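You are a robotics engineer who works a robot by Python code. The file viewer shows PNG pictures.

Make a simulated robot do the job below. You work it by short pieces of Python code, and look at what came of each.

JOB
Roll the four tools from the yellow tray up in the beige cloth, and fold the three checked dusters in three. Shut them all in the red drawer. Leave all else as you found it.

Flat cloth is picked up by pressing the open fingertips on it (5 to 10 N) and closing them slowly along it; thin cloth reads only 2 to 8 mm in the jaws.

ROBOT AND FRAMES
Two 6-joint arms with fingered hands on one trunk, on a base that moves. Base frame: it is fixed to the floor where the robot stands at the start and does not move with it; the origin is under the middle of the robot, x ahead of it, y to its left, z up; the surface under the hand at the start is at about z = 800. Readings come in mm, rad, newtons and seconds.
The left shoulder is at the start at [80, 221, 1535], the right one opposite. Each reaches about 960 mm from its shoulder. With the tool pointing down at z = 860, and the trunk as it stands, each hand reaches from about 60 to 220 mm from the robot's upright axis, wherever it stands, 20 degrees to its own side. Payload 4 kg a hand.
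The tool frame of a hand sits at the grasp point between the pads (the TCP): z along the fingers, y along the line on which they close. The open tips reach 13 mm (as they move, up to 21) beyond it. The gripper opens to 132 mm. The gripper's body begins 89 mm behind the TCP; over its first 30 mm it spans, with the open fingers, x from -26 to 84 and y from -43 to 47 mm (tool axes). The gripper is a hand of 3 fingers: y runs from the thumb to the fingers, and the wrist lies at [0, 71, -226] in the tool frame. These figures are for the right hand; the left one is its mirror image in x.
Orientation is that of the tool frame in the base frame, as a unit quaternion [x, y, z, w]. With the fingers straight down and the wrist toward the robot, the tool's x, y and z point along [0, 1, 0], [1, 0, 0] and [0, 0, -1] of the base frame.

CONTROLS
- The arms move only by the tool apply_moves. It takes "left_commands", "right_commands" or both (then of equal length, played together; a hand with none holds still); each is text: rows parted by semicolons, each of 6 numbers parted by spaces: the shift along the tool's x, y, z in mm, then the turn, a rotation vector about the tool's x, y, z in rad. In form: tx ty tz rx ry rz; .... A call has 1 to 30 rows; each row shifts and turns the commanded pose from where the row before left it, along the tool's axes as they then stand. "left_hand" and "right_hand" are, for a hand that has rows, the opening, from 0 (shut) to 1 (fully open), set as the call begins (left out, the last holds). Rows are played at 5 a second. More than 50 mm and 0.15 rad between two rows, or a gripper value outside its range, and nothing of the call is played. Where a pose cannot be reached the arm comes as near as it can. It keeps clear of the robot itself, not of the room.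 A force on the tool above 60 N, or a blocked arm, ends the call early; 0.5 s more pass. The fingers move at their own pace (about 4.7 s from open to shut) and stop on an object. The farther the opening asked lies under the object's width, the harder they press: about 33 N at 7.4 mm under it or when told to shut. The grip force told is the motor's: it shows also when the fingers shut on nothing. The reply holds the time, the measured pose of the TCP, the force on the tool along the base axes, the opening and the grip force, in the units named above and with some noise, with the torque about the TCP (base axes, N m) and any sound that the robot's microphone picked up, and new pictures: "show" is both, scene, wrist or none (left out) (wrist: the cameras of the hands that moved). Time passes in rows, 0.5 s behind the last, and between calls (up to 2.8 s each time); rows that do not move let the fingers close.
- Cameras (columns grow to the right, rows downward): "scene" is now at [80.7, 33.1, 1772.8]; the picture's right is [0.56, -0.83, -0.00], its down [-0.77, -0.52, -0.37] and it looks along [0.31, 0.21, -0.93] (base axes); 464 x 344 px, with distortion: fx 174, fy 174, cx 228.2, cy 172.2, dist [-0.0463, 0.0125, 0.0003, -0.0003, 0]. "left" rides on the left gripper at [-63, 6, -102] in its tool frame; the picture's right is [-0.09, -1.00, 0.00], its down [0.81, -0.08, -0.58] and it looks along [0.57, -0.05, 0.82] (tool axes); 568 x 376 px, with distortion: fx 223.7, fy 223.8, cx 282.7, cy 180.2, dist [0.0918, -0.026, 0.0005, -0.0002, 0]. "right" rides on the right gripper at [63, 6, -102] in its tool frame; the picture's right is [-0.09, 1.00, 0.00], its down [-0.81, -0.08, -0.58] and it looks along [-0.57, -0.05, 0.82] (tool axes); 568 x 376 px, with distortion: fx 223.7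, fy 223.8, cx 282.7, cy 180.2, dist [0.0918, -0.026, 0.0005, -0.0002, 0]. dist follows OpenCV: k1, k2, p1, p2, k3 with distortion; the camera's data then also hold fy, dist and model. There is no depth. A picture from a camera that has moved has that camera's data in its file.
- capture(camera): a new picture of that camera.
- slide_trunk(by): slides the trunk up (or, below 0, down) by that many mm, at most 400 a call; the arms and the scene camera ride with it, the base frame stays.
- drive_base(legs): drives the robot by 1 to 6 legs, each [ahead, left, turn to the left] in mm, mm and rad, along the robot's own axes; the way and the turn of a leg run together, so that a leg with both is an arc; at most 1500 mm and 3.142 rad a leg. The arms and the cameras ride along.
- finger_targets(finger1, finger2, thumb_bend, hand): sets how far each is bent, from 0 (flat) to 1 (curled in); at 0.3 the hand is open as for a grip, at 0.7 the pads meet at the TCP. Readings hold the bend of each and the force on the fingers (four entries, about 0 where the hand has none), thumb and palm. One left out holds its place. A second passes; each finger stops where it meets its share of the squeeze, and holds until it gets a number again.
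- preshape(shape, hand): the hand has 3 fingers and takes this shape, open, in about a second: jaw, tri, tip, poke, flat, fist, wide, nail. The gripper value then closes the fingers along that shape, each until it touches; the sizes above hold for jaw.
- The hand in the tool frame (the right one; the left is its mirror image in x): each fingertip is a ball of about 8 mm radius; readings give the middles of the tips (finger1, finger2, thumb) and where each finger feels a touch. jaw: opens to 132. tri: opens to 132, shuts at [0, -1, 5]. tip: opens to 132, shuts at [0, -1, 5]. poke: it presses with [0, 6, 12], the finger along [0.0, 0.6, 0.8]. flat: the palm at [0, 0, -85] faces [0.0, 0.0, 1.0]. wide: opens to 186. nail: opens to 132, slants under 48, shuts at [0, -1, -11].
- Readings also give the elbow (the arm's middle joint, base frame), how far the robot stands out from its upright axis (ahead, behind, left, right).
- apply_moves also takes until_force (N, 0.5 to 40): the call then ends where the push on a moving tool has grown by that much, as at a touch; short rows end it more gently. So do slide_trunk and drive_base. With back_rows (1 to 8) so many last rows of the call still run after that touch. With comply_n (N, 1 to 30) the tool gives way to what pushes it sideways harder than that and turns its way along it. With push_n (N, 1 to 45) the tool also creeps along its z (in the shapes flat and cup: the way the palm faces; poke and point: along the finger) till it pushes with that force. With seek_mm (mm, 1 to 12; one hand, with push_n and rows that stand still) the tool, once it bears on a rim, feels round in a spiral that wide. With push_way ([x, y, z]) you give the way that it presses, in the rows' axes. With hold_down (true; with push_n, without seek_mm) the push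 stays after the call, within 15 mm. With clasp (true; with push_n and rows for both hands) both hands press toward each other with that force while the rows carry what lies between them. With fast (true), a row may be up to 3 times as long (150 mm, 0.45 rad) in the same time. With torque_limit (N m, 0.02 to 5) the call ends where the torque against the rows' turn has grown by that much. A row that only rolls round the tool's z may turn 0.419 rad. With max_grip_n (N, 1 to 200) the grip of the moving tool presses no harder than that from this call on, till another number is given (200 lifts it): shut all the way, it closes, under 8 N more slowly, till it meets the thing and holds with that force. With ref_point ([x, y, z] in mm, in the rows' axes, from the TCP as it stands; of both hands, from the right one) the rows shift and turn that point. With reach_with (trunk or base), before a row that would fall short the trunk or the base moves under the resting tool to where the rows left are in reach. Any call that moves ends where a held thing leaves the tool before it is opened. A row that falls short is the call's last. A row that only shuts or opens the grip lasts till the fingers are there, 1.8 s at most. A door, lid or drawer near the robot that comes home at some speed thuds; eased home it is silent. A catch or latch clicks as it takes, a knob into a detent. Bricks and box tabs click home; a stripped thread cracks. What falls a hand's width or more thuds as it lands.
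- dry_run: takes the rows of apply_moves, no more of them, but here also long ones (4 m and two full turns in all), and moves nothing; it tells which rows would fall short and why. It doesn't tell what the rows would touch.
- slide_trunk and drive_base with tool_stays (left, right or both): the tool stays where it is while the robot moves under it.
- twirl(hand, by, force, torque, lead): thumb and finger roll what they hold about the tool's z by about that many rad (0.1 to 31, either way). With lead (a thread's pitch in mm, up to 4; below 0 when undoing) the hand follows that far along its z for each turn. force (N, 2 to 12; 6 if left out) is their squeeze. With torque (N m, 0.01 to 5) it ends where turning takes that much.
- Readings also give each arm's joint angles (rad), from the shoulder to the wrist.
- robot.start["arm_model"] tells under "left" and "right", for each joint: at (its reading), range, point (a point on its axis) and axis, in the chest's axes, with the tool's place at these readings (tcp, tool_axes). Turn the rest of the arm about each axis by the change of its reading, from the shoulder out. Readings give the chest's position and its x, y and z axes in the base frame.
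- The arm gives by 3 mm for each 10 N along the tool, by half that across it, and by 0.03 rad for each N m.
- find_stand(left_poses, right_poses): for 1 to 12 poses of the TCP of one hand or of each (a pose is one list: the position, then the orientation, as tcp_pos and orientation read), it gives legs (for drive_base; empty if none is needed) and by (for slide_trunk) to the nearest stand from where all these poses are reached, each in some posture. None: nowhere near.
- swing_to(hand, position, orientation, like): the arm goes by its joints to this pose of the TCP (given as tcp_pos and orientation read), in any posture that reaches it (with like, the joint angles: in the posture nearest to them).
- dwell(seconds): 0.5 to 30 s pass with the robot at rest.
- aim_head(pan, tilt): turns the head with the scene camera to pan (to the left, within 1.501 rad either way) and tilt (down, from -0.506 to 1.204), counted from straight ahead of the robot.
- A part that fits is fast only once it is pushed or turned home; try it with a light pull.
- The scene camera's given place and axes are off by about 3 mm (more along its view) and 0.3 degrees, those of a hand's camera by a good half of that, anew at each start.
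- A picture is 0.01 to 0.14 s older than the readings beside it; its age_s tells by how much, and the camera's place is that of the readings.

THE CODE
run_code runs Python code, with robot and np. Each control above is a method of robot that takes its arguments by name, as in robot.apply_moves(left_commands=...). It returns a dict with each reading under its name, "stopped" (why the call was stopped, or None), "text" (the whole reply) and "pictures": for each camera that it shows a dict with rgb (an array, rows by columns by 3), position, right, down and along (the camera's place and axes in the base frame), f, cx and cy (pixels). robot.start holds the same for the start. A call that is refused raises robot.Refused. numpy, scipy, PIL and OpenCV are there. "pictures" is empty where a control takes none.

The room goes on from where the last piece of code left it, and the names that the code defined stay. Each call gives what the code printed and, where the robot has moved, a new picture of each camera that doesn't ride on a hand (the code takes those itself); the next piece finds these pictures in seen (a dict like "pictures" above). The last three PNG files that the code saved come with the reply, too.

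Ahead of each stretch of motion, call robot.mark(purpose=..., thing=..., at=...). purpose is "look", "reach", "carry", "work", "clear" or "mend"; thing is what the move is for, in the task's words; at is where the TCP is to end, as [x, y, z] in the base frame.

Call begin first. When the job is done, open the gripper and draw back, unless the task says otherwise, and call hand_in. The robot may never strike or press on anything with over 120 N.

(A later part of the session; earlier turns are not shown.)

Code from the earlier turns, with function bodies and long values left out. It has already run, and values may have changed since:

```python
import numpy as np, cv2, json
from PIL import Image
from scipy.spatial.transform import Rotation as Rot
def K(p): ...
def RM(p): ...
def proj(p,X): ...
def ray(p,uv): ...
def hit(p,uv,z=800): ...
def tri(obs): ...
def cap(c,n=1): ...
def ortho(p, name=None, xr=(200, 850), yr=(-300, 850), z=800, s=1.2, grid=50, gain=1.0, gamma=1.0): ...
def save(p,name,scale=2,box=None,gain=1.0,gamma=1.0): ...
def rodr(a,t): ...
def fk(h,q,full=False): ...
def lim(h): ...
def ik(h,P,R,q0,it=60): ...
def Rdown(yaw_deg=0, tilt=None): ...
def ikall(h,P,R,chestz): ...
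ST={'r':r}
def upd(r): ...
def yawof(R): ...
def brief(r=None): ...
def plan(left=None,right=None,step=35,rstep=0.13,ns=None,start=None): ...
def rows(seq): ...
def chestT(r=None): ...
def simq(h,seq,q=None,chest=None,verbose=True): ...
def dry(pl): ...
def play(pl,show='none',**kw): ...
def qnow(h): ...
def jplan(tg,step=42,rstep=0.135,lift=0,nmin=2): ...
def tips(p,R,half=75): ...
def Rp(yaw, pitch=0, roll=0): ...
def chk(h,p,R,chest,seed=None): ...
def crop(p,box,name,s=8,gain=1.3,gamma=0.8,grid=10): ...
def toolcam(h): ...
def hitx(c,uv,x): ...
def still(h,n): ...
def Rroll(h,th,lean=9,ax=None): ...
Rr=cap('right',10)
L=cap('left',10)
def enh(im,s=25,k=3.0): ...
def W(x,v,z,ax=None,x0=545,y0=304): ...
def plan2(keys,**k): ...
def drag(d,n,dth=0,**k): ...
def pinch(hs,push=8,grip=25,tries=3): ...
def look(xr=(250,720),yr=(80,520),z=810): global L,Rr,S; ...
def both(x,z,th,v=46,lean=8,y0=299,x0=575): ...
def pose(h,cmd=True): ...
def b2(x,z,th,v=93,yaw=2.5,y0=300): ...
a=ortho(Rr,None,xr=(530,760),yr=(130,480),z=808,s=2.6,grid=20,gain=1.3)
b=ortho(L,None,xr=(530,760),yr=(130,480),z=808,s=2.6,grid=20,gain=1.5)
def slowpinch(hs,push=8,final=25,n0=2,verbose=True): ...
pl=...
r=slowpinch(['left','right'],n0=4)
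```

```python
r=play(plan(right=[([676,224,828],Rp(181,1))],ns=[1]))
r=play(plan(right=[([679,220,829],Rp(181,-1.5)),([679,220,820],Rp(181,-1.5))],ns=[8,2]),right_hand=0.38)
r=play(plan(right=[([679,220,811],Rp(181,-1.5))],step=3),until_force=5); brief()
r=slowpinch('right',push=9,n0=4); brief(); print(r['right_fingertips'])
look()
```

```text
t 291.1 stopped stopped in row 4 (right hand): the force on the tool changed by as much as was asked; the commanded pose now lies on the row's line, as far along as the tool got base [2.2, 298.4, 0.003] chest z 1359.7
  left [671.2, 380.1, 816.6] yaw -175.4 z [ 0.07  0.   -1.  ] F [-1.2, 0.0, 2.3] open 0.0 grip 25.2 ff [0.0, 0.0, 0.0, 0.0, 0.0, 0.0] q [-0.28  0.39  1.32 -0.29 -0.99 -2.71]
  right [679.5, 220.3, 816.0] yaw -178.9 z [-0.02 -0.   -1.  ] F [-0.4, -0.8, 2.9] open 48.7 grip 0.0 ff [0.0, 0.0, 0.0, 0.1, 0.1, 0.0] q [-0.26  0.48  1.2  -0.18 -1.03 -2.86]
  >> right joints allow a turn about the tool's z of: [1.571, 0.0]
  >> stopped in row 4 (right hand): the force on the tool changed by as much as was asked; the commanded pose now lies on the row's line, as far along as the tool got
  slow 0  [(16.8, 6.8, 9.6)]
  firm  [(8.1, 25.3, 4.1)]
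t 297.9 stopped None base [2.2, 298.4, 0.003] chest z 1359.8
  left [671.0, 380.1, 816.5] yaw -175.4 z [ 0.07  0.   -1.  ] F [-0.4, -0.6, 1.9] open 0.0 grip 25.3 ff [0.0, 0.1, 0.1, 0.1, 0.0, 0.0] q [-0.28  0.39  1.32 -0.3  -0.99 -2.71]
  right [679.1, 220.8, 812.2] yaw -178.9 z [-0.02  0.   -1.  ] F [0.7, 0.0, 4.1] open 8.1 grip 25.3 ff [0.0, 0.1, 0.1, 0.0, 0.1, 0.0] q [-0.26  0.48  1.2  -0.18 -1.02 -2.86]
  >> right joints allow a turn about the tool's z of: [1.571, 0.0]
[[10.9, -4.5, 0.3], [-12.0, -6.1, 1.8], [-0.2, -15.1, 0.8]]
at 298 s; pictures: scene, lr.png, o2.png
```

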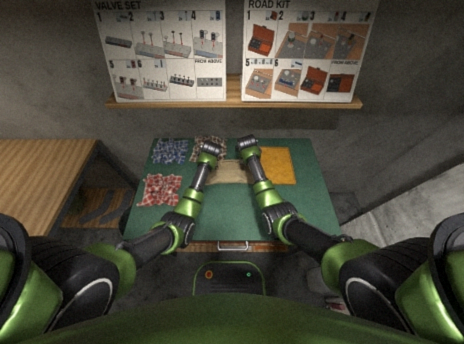

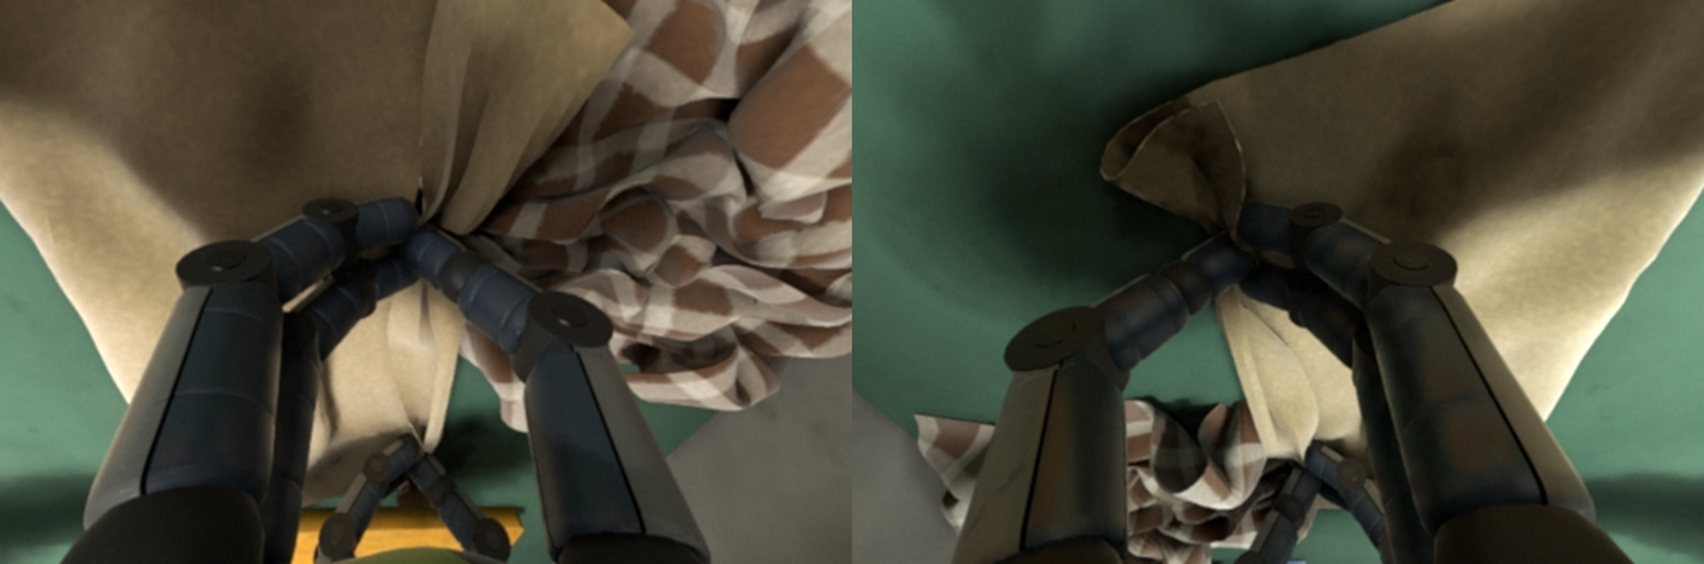

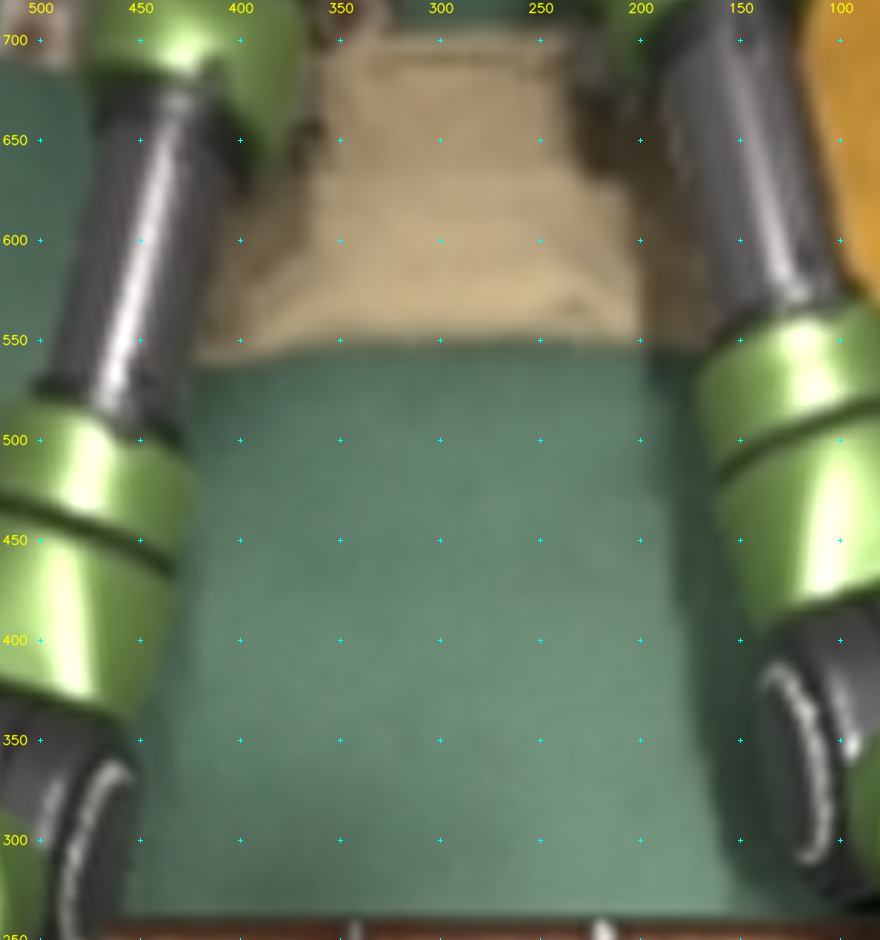

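```python
robot.mark(purpose='work',thing='beige cloth: tighten the wrap',at=[600,300,945])
def b3(x,z,th): return {'left':([x-4,379+(x-675)*0.04,z],Rp(184.5,th)),'right':([x+(0),222+(x-675)*0.04,z],Rp(181,th))}
pl=plan2([b3(668,845,1),b3(645,890,1),b3(610,928,1)],step=12)
for h in pl: simq(h,pl[h])
r=play(pl); brief()
look()
```

```text
left rows 14 worst err 0.2 min margin 0.21 end q [-0.31  0.33  1.75 -0.26 -1.41 -2.8 ]
right rows 14 worst err 0.2 min margin 0.11 end q [-0.3   0.34  1.74 -0.19 -1.39 -2.89]
t 301.1 stopped None base [2.3, 298.4, 0.003] chest z 1359.8
  left [605.9, 377.5, 927.2] yaw -175.5 z [ 0.02  0.   -1.  ] F [-0.2, -0.1, -0.1] open 0.0 grip 25.3 ff [0.0, 0.1, 0.1, 0.0, 0.1, 0.1] q [-0.32  0.32  1.76 -0.26 -1.41 -2.8 ]
  right [610.6, 218.9, 928.6] yaw -178.9 z [ 0.02  0.   -1.  ] F [0.3, 0.2, -0.1] open 6.4 grip 25.3 ff [0.1, 0.0, 0.0, 0.1, 0.1, 0.1] q [-0.3   0.34  1.75 -0.19 -1.4  -2.89]
  >> left joints allow a turn about the tool's z of: [0.175, -1.222]
  >> right joints allow a turn about the tool's z of: [1.396, 0.0]
at 302 s; pictures: scene, lr.png, o2.png
```

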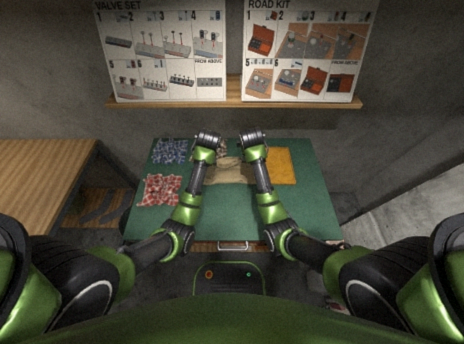

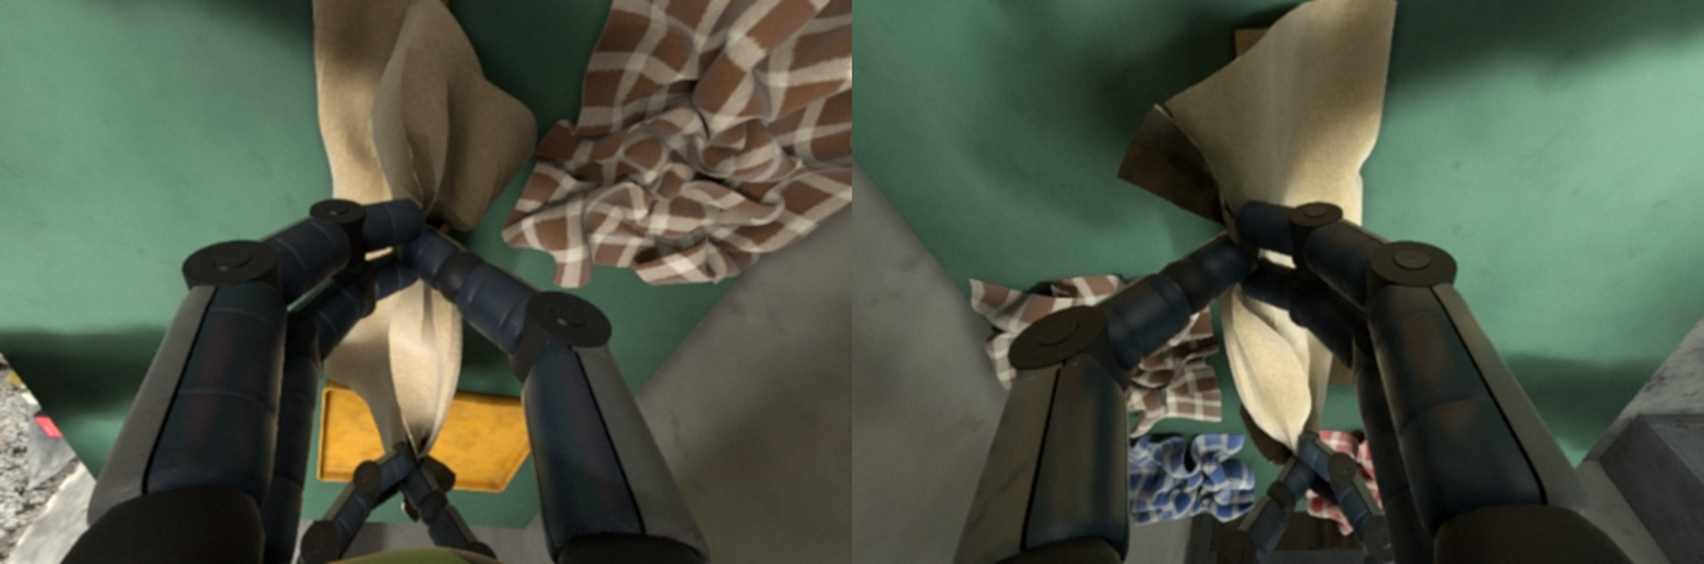

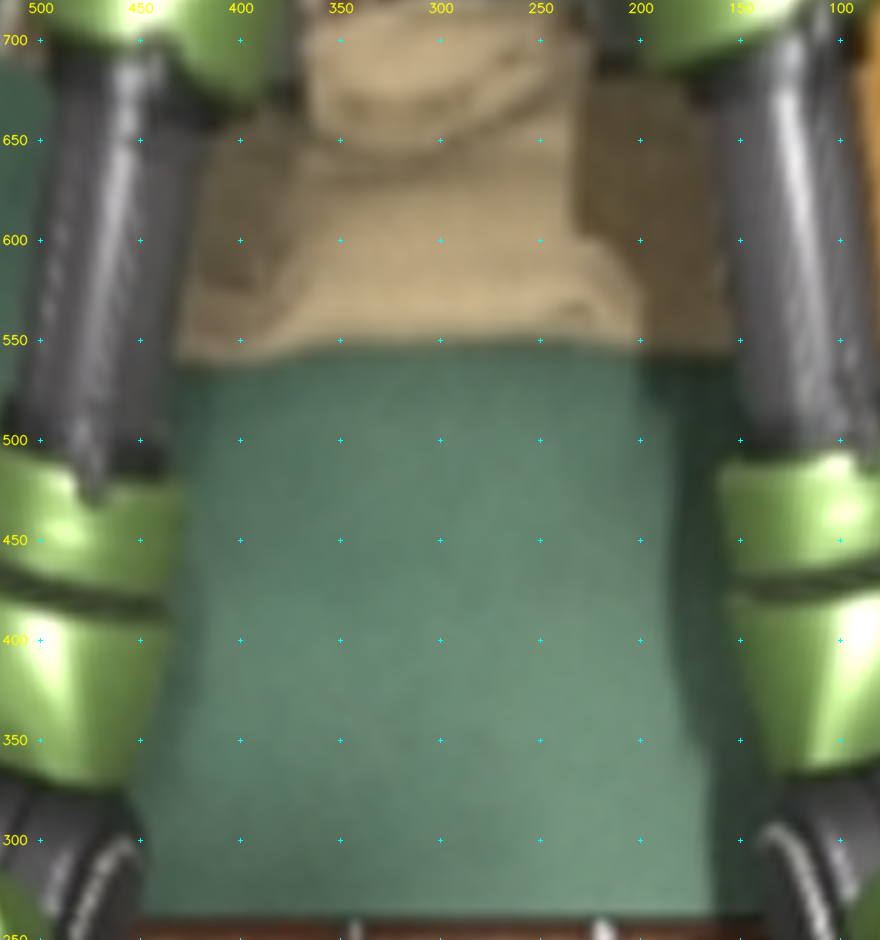

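```python
pl=plan2([b3(565,955,0),b3(530,962,-4)],step=13)
for h in pl: simq(h,pl[h])
r=play(pl); brief()
look()
a=ortho(Rr,None,xr=(480,720),yr=(130,480),z=810,s=2.6,grid=20,gain=1.3)
b=ortho(L,None,xr=(480,720),yr=(130,480),z=810,s=2.6,grid=20,gain=1.5)
Image.fromarray(np.vstack([a,b])).save('o.png')
```

```text
left rows 8 worst err 0.1 min margin 0.20 end q [-0.37  0.25  2.   -0.26 -1.67 -2.8 ]
right rows 8 worst err 0.1 min margin 0.11 end q [-0.34  0.25  2.   -0.19 -1.65 -2.89]
t 304.7 stopped None base [2.3, 298.4, 0.003] chest z 1359.8
  left [526.7, 372.9, 962.8] yaw -175.4 z [-0.07 -0.   -1.  ] F [-0.1, -0.4, -0.1] open 0.0 grip 25.1 ff [0.0, 0.0, 0.0, 0.0, 0.0, 0.0] q [-0.37  0.25  2.01 -0.26 -1.68 -2.8 ]
  right [530.2, 216.3, 961.8] yaw -179.3 z [-0.07  0.   -1.  ] F [0.1, -0.3, -0.2] open 6.4 grip 25.5 ff [0.1, 0.0, 0.0, 0.0, 0.1, 0.1] q [-0.34  0.25  2.01 -0.19 -1.66 -2.89]
  >> left joints allow a turn about the tool's z of: [0.175, -0.873]
  >> right joints allow a turn about the tool's z of: [0.873, 0.0]
at 306 s; pictures: scene, lr.png, o2.png, o.png
```

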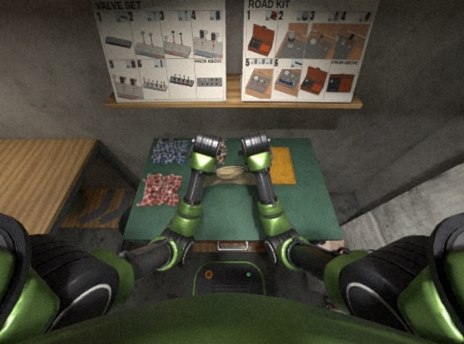

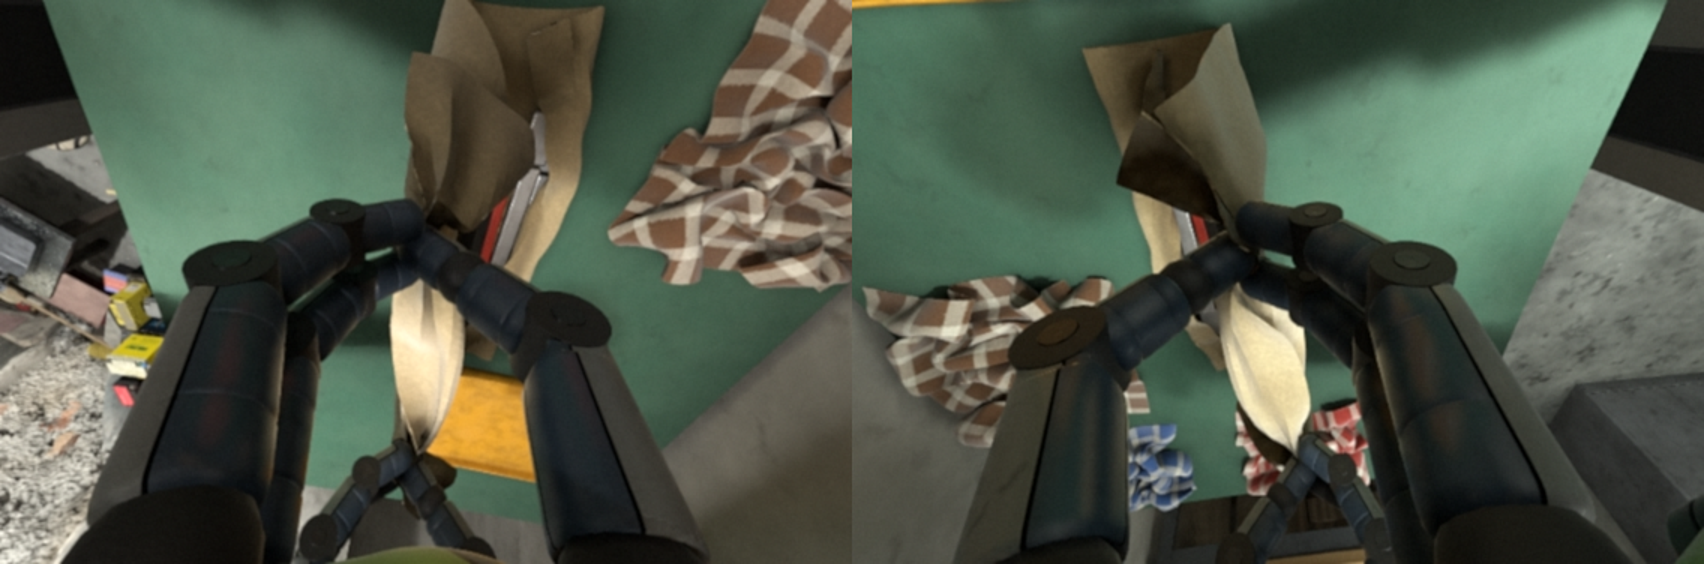

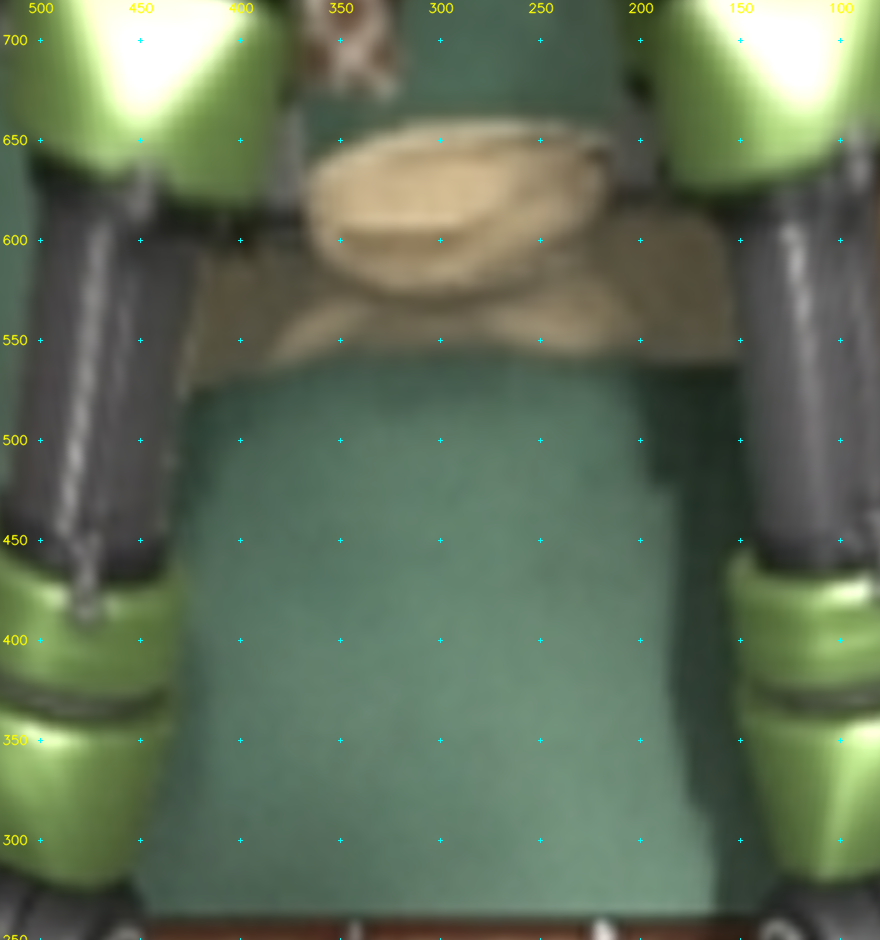

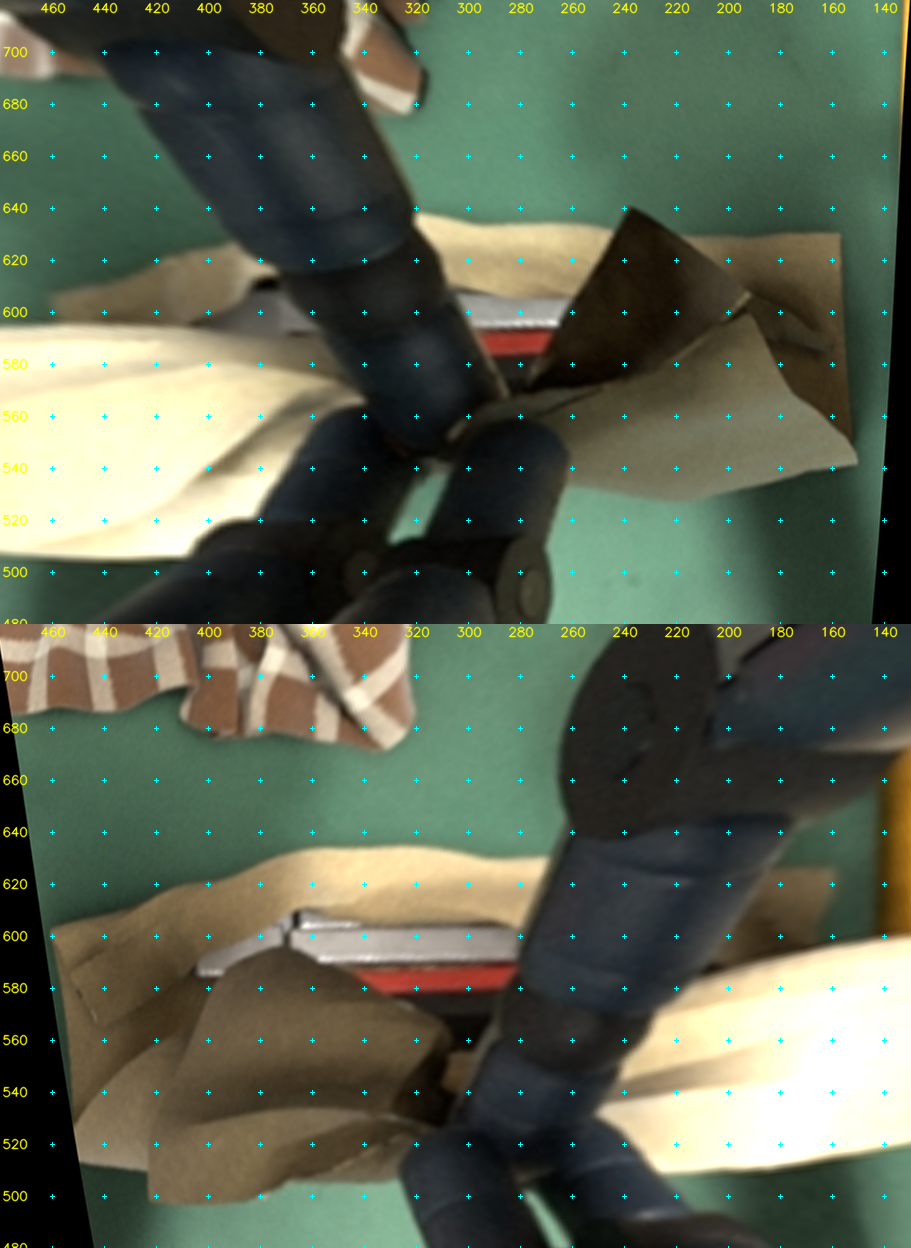

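```python
pl=plan2([b3(548,985,0),b3(562,1003,3)],step=7)
for h in pl: simq(h,pl[h])
r=play(pl); brief()
look()
a=ortho(Rr,None,xr=(480,720),yr=(130,480),z=810,s=2.6,grid=20,gain=1.3)
b=ortho(L,None,xr=(480,720),yr=(130,480),z=810,s=2.6,grid=20,gain=1.5)
Image.fromarray(np.vstack([a,b])).save('o.png')
```

```text
left rows 9 worst err 0.0 min margin 0.17 end q [-0.36  0.31  2.03 -0.29 -1.63 -2.83]
right rows 9 worst err 0.0 min margin 0.09 end q [-0.34  0.31  2.03 -0.22 -1.61 -2.91]
t 308.2 stopped None base [2.3, 298.4, 0.003] chest z 1359.8
  left [557.9, 374.3, 1002.6] yaw -175.7 z [ 0.05 -0.   -1.  ] F [-0.8, -0.3, -0.2] open 0.0 grip 24.8 ff [0.0, 0.0, 0.0, 0.1, 0.1, 0.0] q [-0.36  0.3   2.04 -0.29 -1.64 -2.83]
  right [561.7, 217.7, 1002.9] yaw -179.0 z [ 0.06 -0.   -1.  ] F [-0.2, 0.0, -0.4] open 6.4 grip 25.2 ff [0.0, 0.1, 0.0, 0.1, 0.1, 0.0] q [-0.34  0.3   2.04 -0.22 -1.61 -2.92]
  >> left joints allow a turn about the tool's z of: [0.175, -0.873]
  >> right joints allow a turn about the tool's z of: [1.047, 0.0]
at 309 s; pictures: scene, lr.png, o2.png, o.png
```

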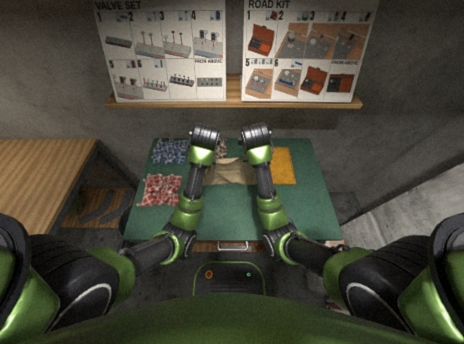

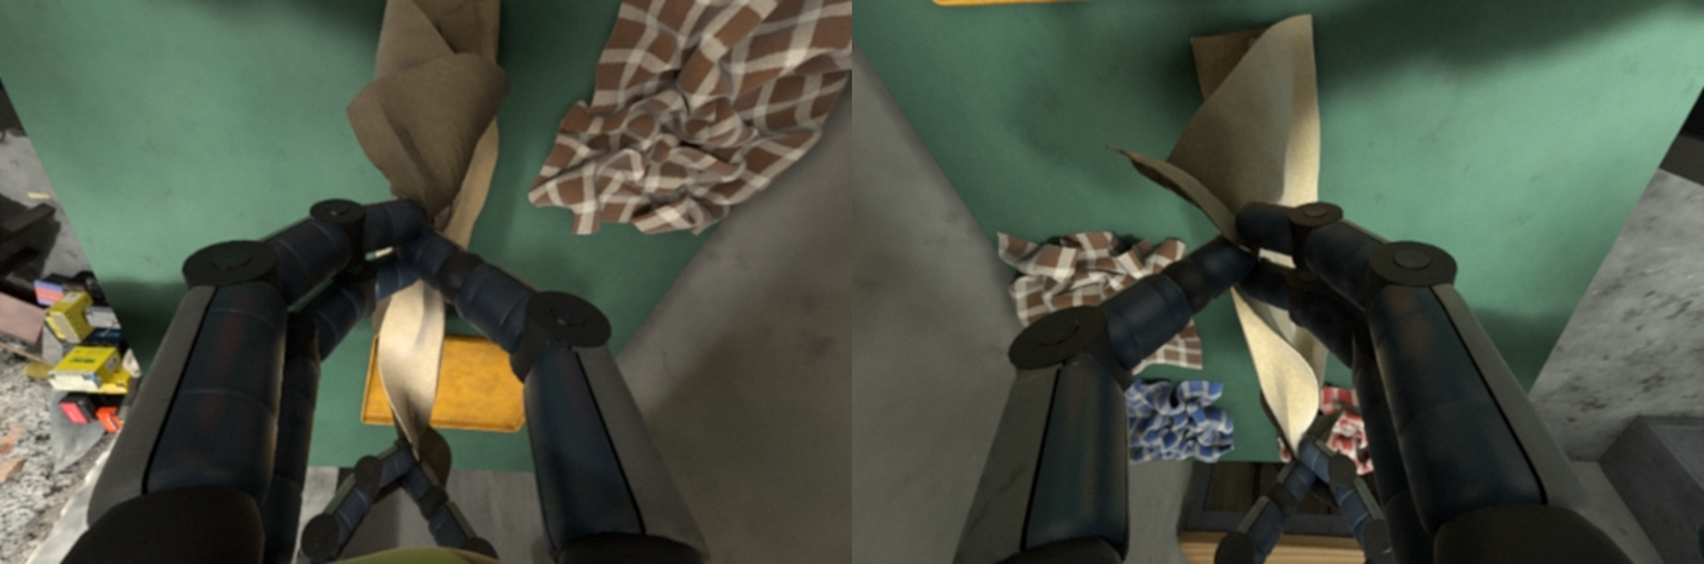

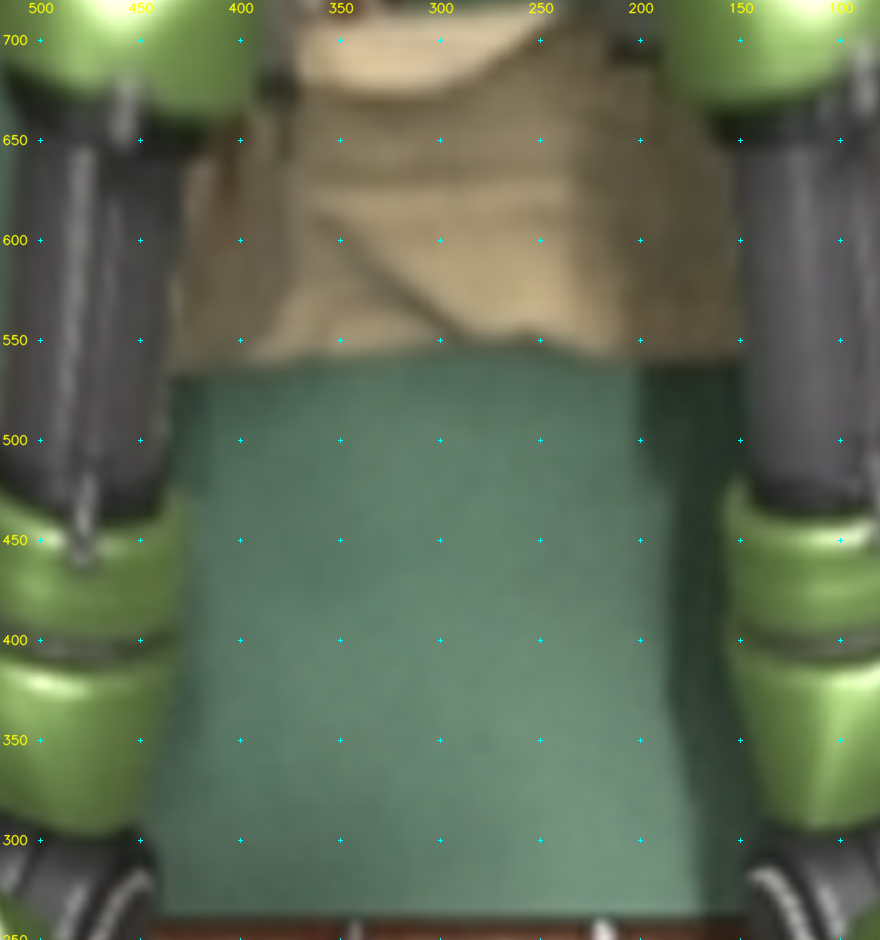

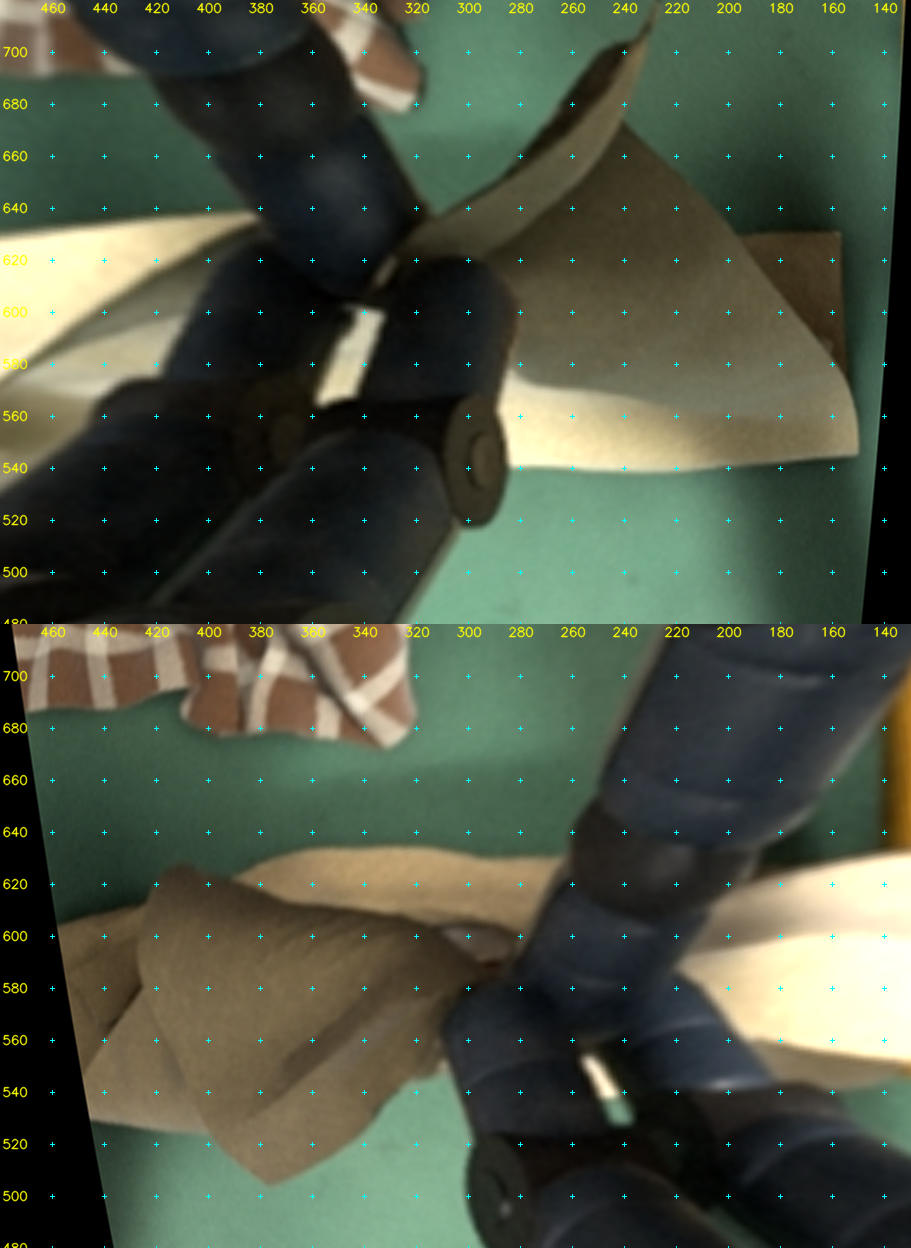

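```python
def ort2(xr,yr,z=810,s=2.6):
    a=ortho(Rr,None,xr=xr,yr=yr,z=z,s=s,grid=20,gain=1.3)
    b=ortho(L,None,xr=xr,yr=yr,z=z,s=s,grid=20,gain=1.5)
    Image.fromarray(np.vstack([a,b])).save('o.png')
pl=plan2([b3(548,1043,5)],step=7)
for h in pl: simq(h,pl[h])
r=play(pl); brief()
look(); ort2((480,720),(130,480))
```

```text
left rows 7 worst err 0.1 min margin 0.15 end q [-0.38  0.34  2.13 -0.32 -1.73 -2.85]
right rows 7 worst err 0.1 min margin 0.07 end q [-0.35  0.34  2.13 -0.24 -1.71 -2.93]
t 311.4 stopped None base [2.3, 298.4, 0.003] chest z 1359.8
  left [543.6, 374.0, 1042.5] yaw -175.4 z [ 0.09 -0.   -1.  ] F [-0.1, -0.3, -1.4] open 0.0 grip 25.3 ff [0.0, 0.0, 0.1, 0.0, 0.0, 0.1] q [-0.38  0.33  2.14 -0.32 -1.73 -2.85]
  right [548.6, 217.3, 1042.7] yaw -178.9 z [ 0.08 -0.   -1.  ] F [0.0, -0.3, -0.2] open 6.4 grip 25.5 ff [0.0, 0.1, 0.1, 0.0, 0.0, 0.0] q [-0.36  0.34  2.14 -0.24 -1.72 -2.94]
  >> left joints allow a turn about the tool's z of: [0.175, -0.698]
  >> right joints allow a turn about the tool's z of: [0.873, 0.0]
at 318 s; pictures: scene, lr.png, o2.png, o.png
```

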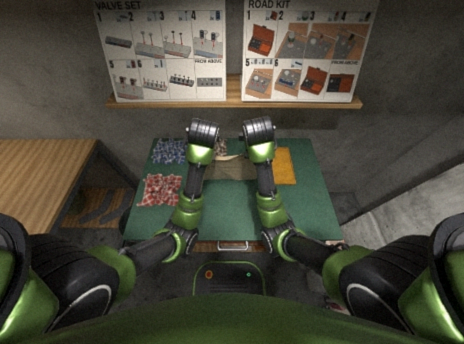

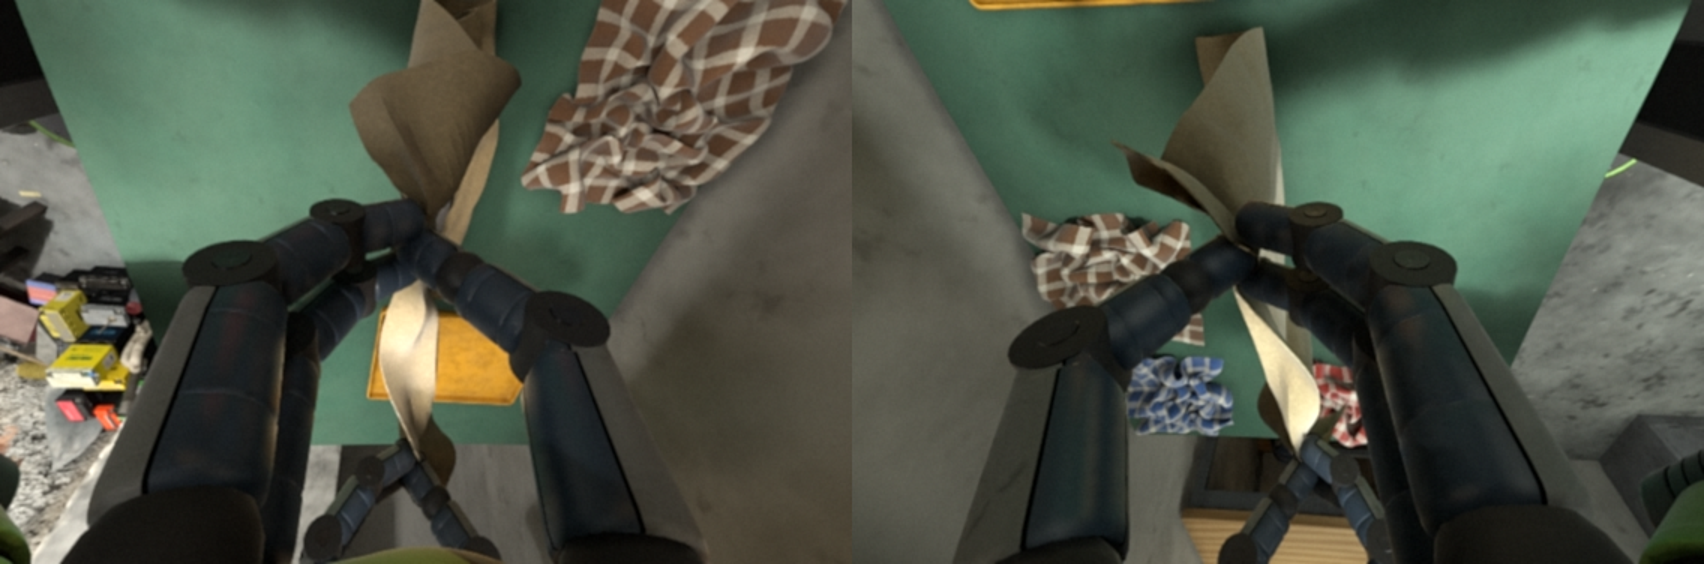

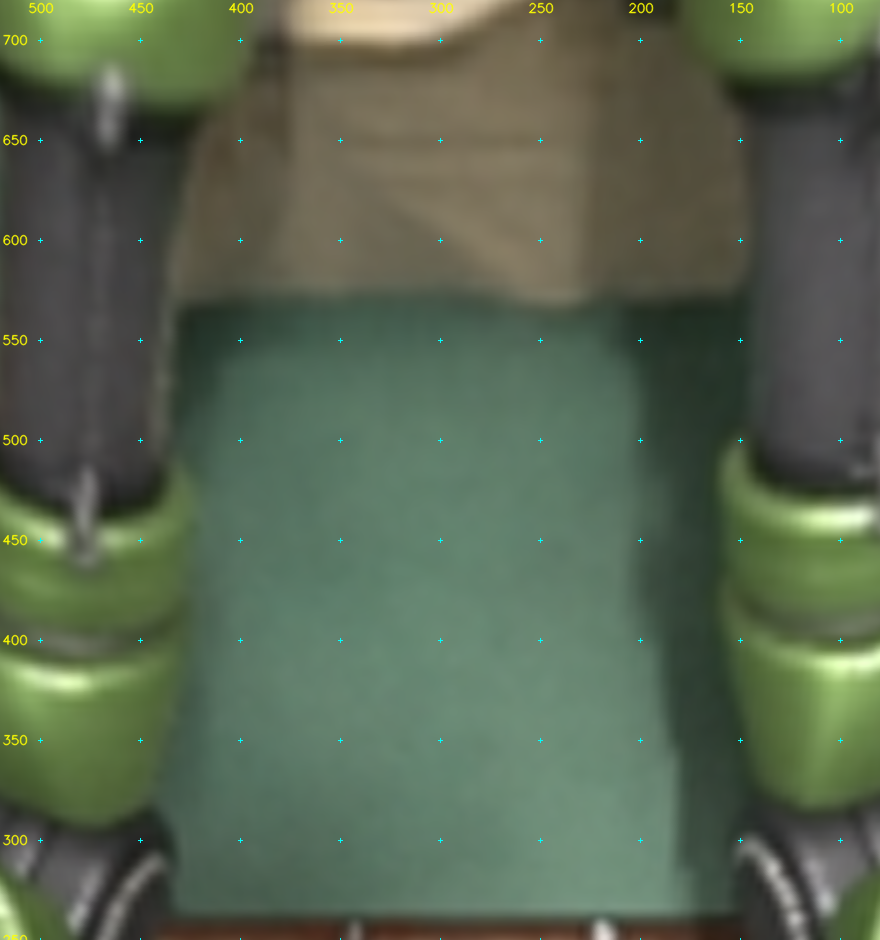

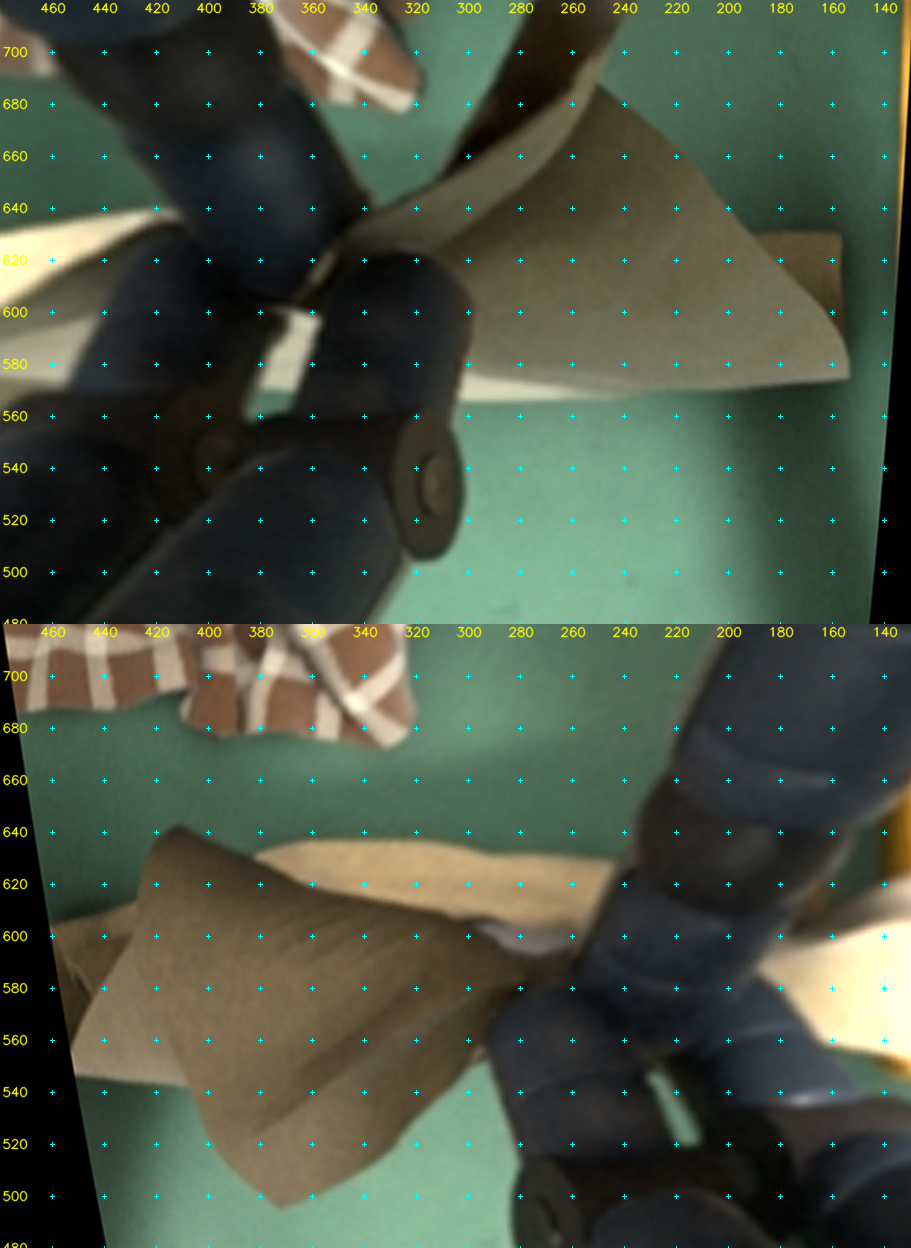

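```python
robot.mark(purpose='work',thing='beige cloth: wrap the long end over the tools',at=[735,303,866])
pl=plan2([b3(592,1008,8),b3(638,957,14),b3(682,908,18),b3(738,866,22)],step=17)
for h in pl: simq(h,pl[h])
r=play(pl); brief()
look(xr=(450,900))
```

```text
left rows 18 worst err 0.3 min margin 0.15 end q [-0.27  0.4   1.34 -0.44 -0.73 -2.61]
right rows 18 worst err 0.3 min margin 0.07 end q [-0.28  0.41  1.32 -0.37 -0.7  -2.73]
t 321.7 stopped None base [2.3, 298.4, 0.003] chest z 1359.8
  left [734.9, 382.4, 867.6] yaw -174.9 z [ 0.38  0.   -0.93] F [-0.2, -0.3, -1.0] open 0.0 grip 24.7 ff [0.1, 0.0, 0.0, 0.0, 0.0, 0.1] q [-0.28  0.39  1.36 -0.45 -0.74 -2.6 ]
  right [738.5, 224.6, 867.5] yaw -179.1 z [ 0.38  0.   -0.93] F [-0.7, -0.4, -0.7] open 6.4 grip 24.7 ff [0.0, 0.0, 0.0, 0.1, 0.0, 0.0] q [-0.28  0.4   1.34 -0.38 -0.7  -2.73]
  >> left joints allow a turn about the tool's z of: [0.175, -5.76]
  >> right joints allow a turn about the tool's z of: [5.934, -0.175]
at 322 s; pictures: scene, lr.png, o2.png
```

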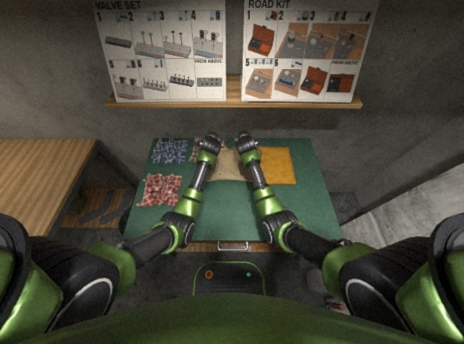

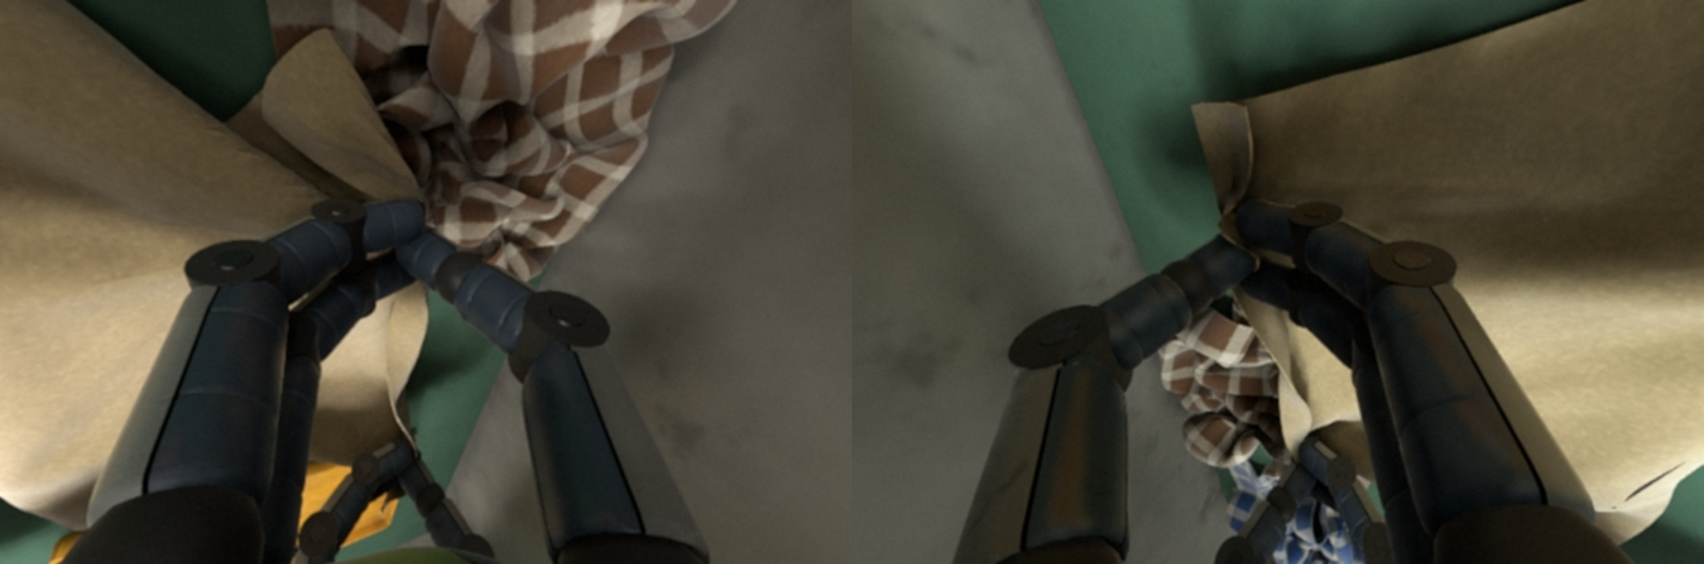

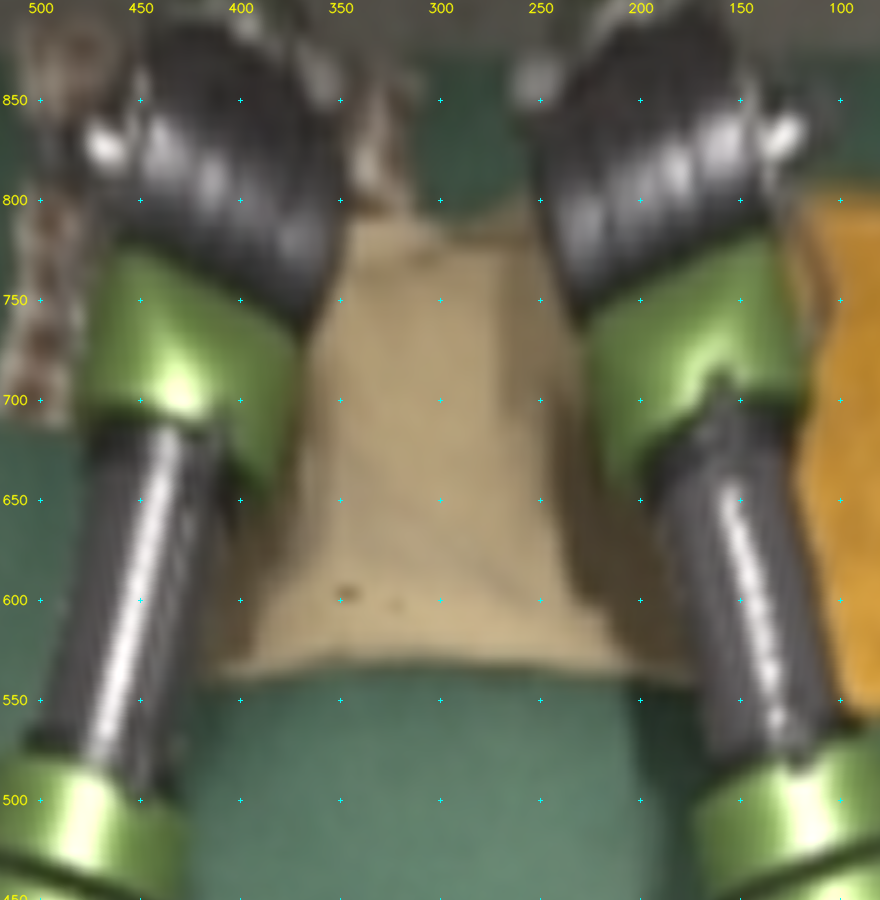

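```python
r=play(plan2([b3(755,866,24)],step=7))
robot.mark(purpose='clear',thing='edge of the beige cloth',at=[750,303,880])
r=play(plan2([b3(756,866,24),b3(752,880,23)],ns=[4,2]),left_hand=0.3,right_hand=0.3); brief()
robot.mark(purpose='reach',thing='tool roll',at=[605,300,818])
AX=1.5
def both(x,z,th,v=46,lean=8,y0=298,x0=600):
    return {'left':(W(x,v,z,x0=x0,y0=y0),Rroll('left',th,lean)),'right':(W(x,-v,z,x0=x0,y0=y0),Rroll('right',th,lean))}
pl=plan2([both(680,880,12,62,4),both(606,862,-2)],step=16)
for h in pl: simq(h,pl[h])
r=play(pl,left_hand=0.66,right_hand=0.66); brief()
look(xr=(450,900)); ort2((520,720),(150,450),z=815,s=3)
```

```text
t 326.5 stopped None base [2.3, 298.4, 0.003] chest z 1359.8
  left [747.3, 382.0, 879.3] yaw -175.1 z [ 0.39 -0.01 -0.92] F [0.5, -0.1, -1.1] open 40.3 grip 0.1 ff [0.0, 0.1, 0.1, 0.0, 0.0, 0.0] q [-0.27  0.42  1.35 -0.44 -0.73 -2.62]
  right [751.9, 225.0, 880.6] yaw -178.4 z [ 0.39  0.01 -0.92] F [-0.6, -0.4, -0.8] open 40.0 grip 0.0 ff [0.0, 0.0, 0.0, 0.0, 0.1, 0.0] q [-0.28  0.44  1.32 -0.35 -0.7  -2.75]
  >> left joints allow a turn about the tool's z of: [0.175, -5.76]
  >> right joints allow a turn about the tool's z of: [5.934, 0.0]
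left rows 10 worst err 0.0 min margin 0.23 end q [-0.3   0.3   1.6  -0.1  -1.23 -2.76]
right rows 10 worst err 0.0 min margin 0.17 end q [-0.3   0.31  1.59 -0.07 -1.23 -2.82]
t 329.1 stopped None base [2.3, 298.4, 0.003] chest z 1359.8
  left [605.0, 344.8, 861.7] yaw -178.8 z [-0.03 -0.13 -0.99] F [-0.4, -0.2, 0.0] open 87.0 grip 0.2 ff [0.0, 0.0, 0.0, 0.0, 0.0, 0.0] q [-0.3   0.3   1.61 -0.11 -1.24 -2.76]
  right [606.7, 253.7, 862.8] yaw -178.8 z [-0.04  0.14 -0.99] F [0.3, -0.2, 0.0] open 87.6 grip 0.0 ff [0.1, 0.0, 0.1, 0.1, 0.0, 0.1] q [-0.3   0.3   1.6  -0.07 -1.23 -2.81]
  >> left joints allow a turn about the tool's z of: [0.175, -1.571]
  >> right joints allow a turn about the tool's z of: [1.571, -0.175]
at 329 s; pictures: scene, lr.png, o2.png, o.png
```

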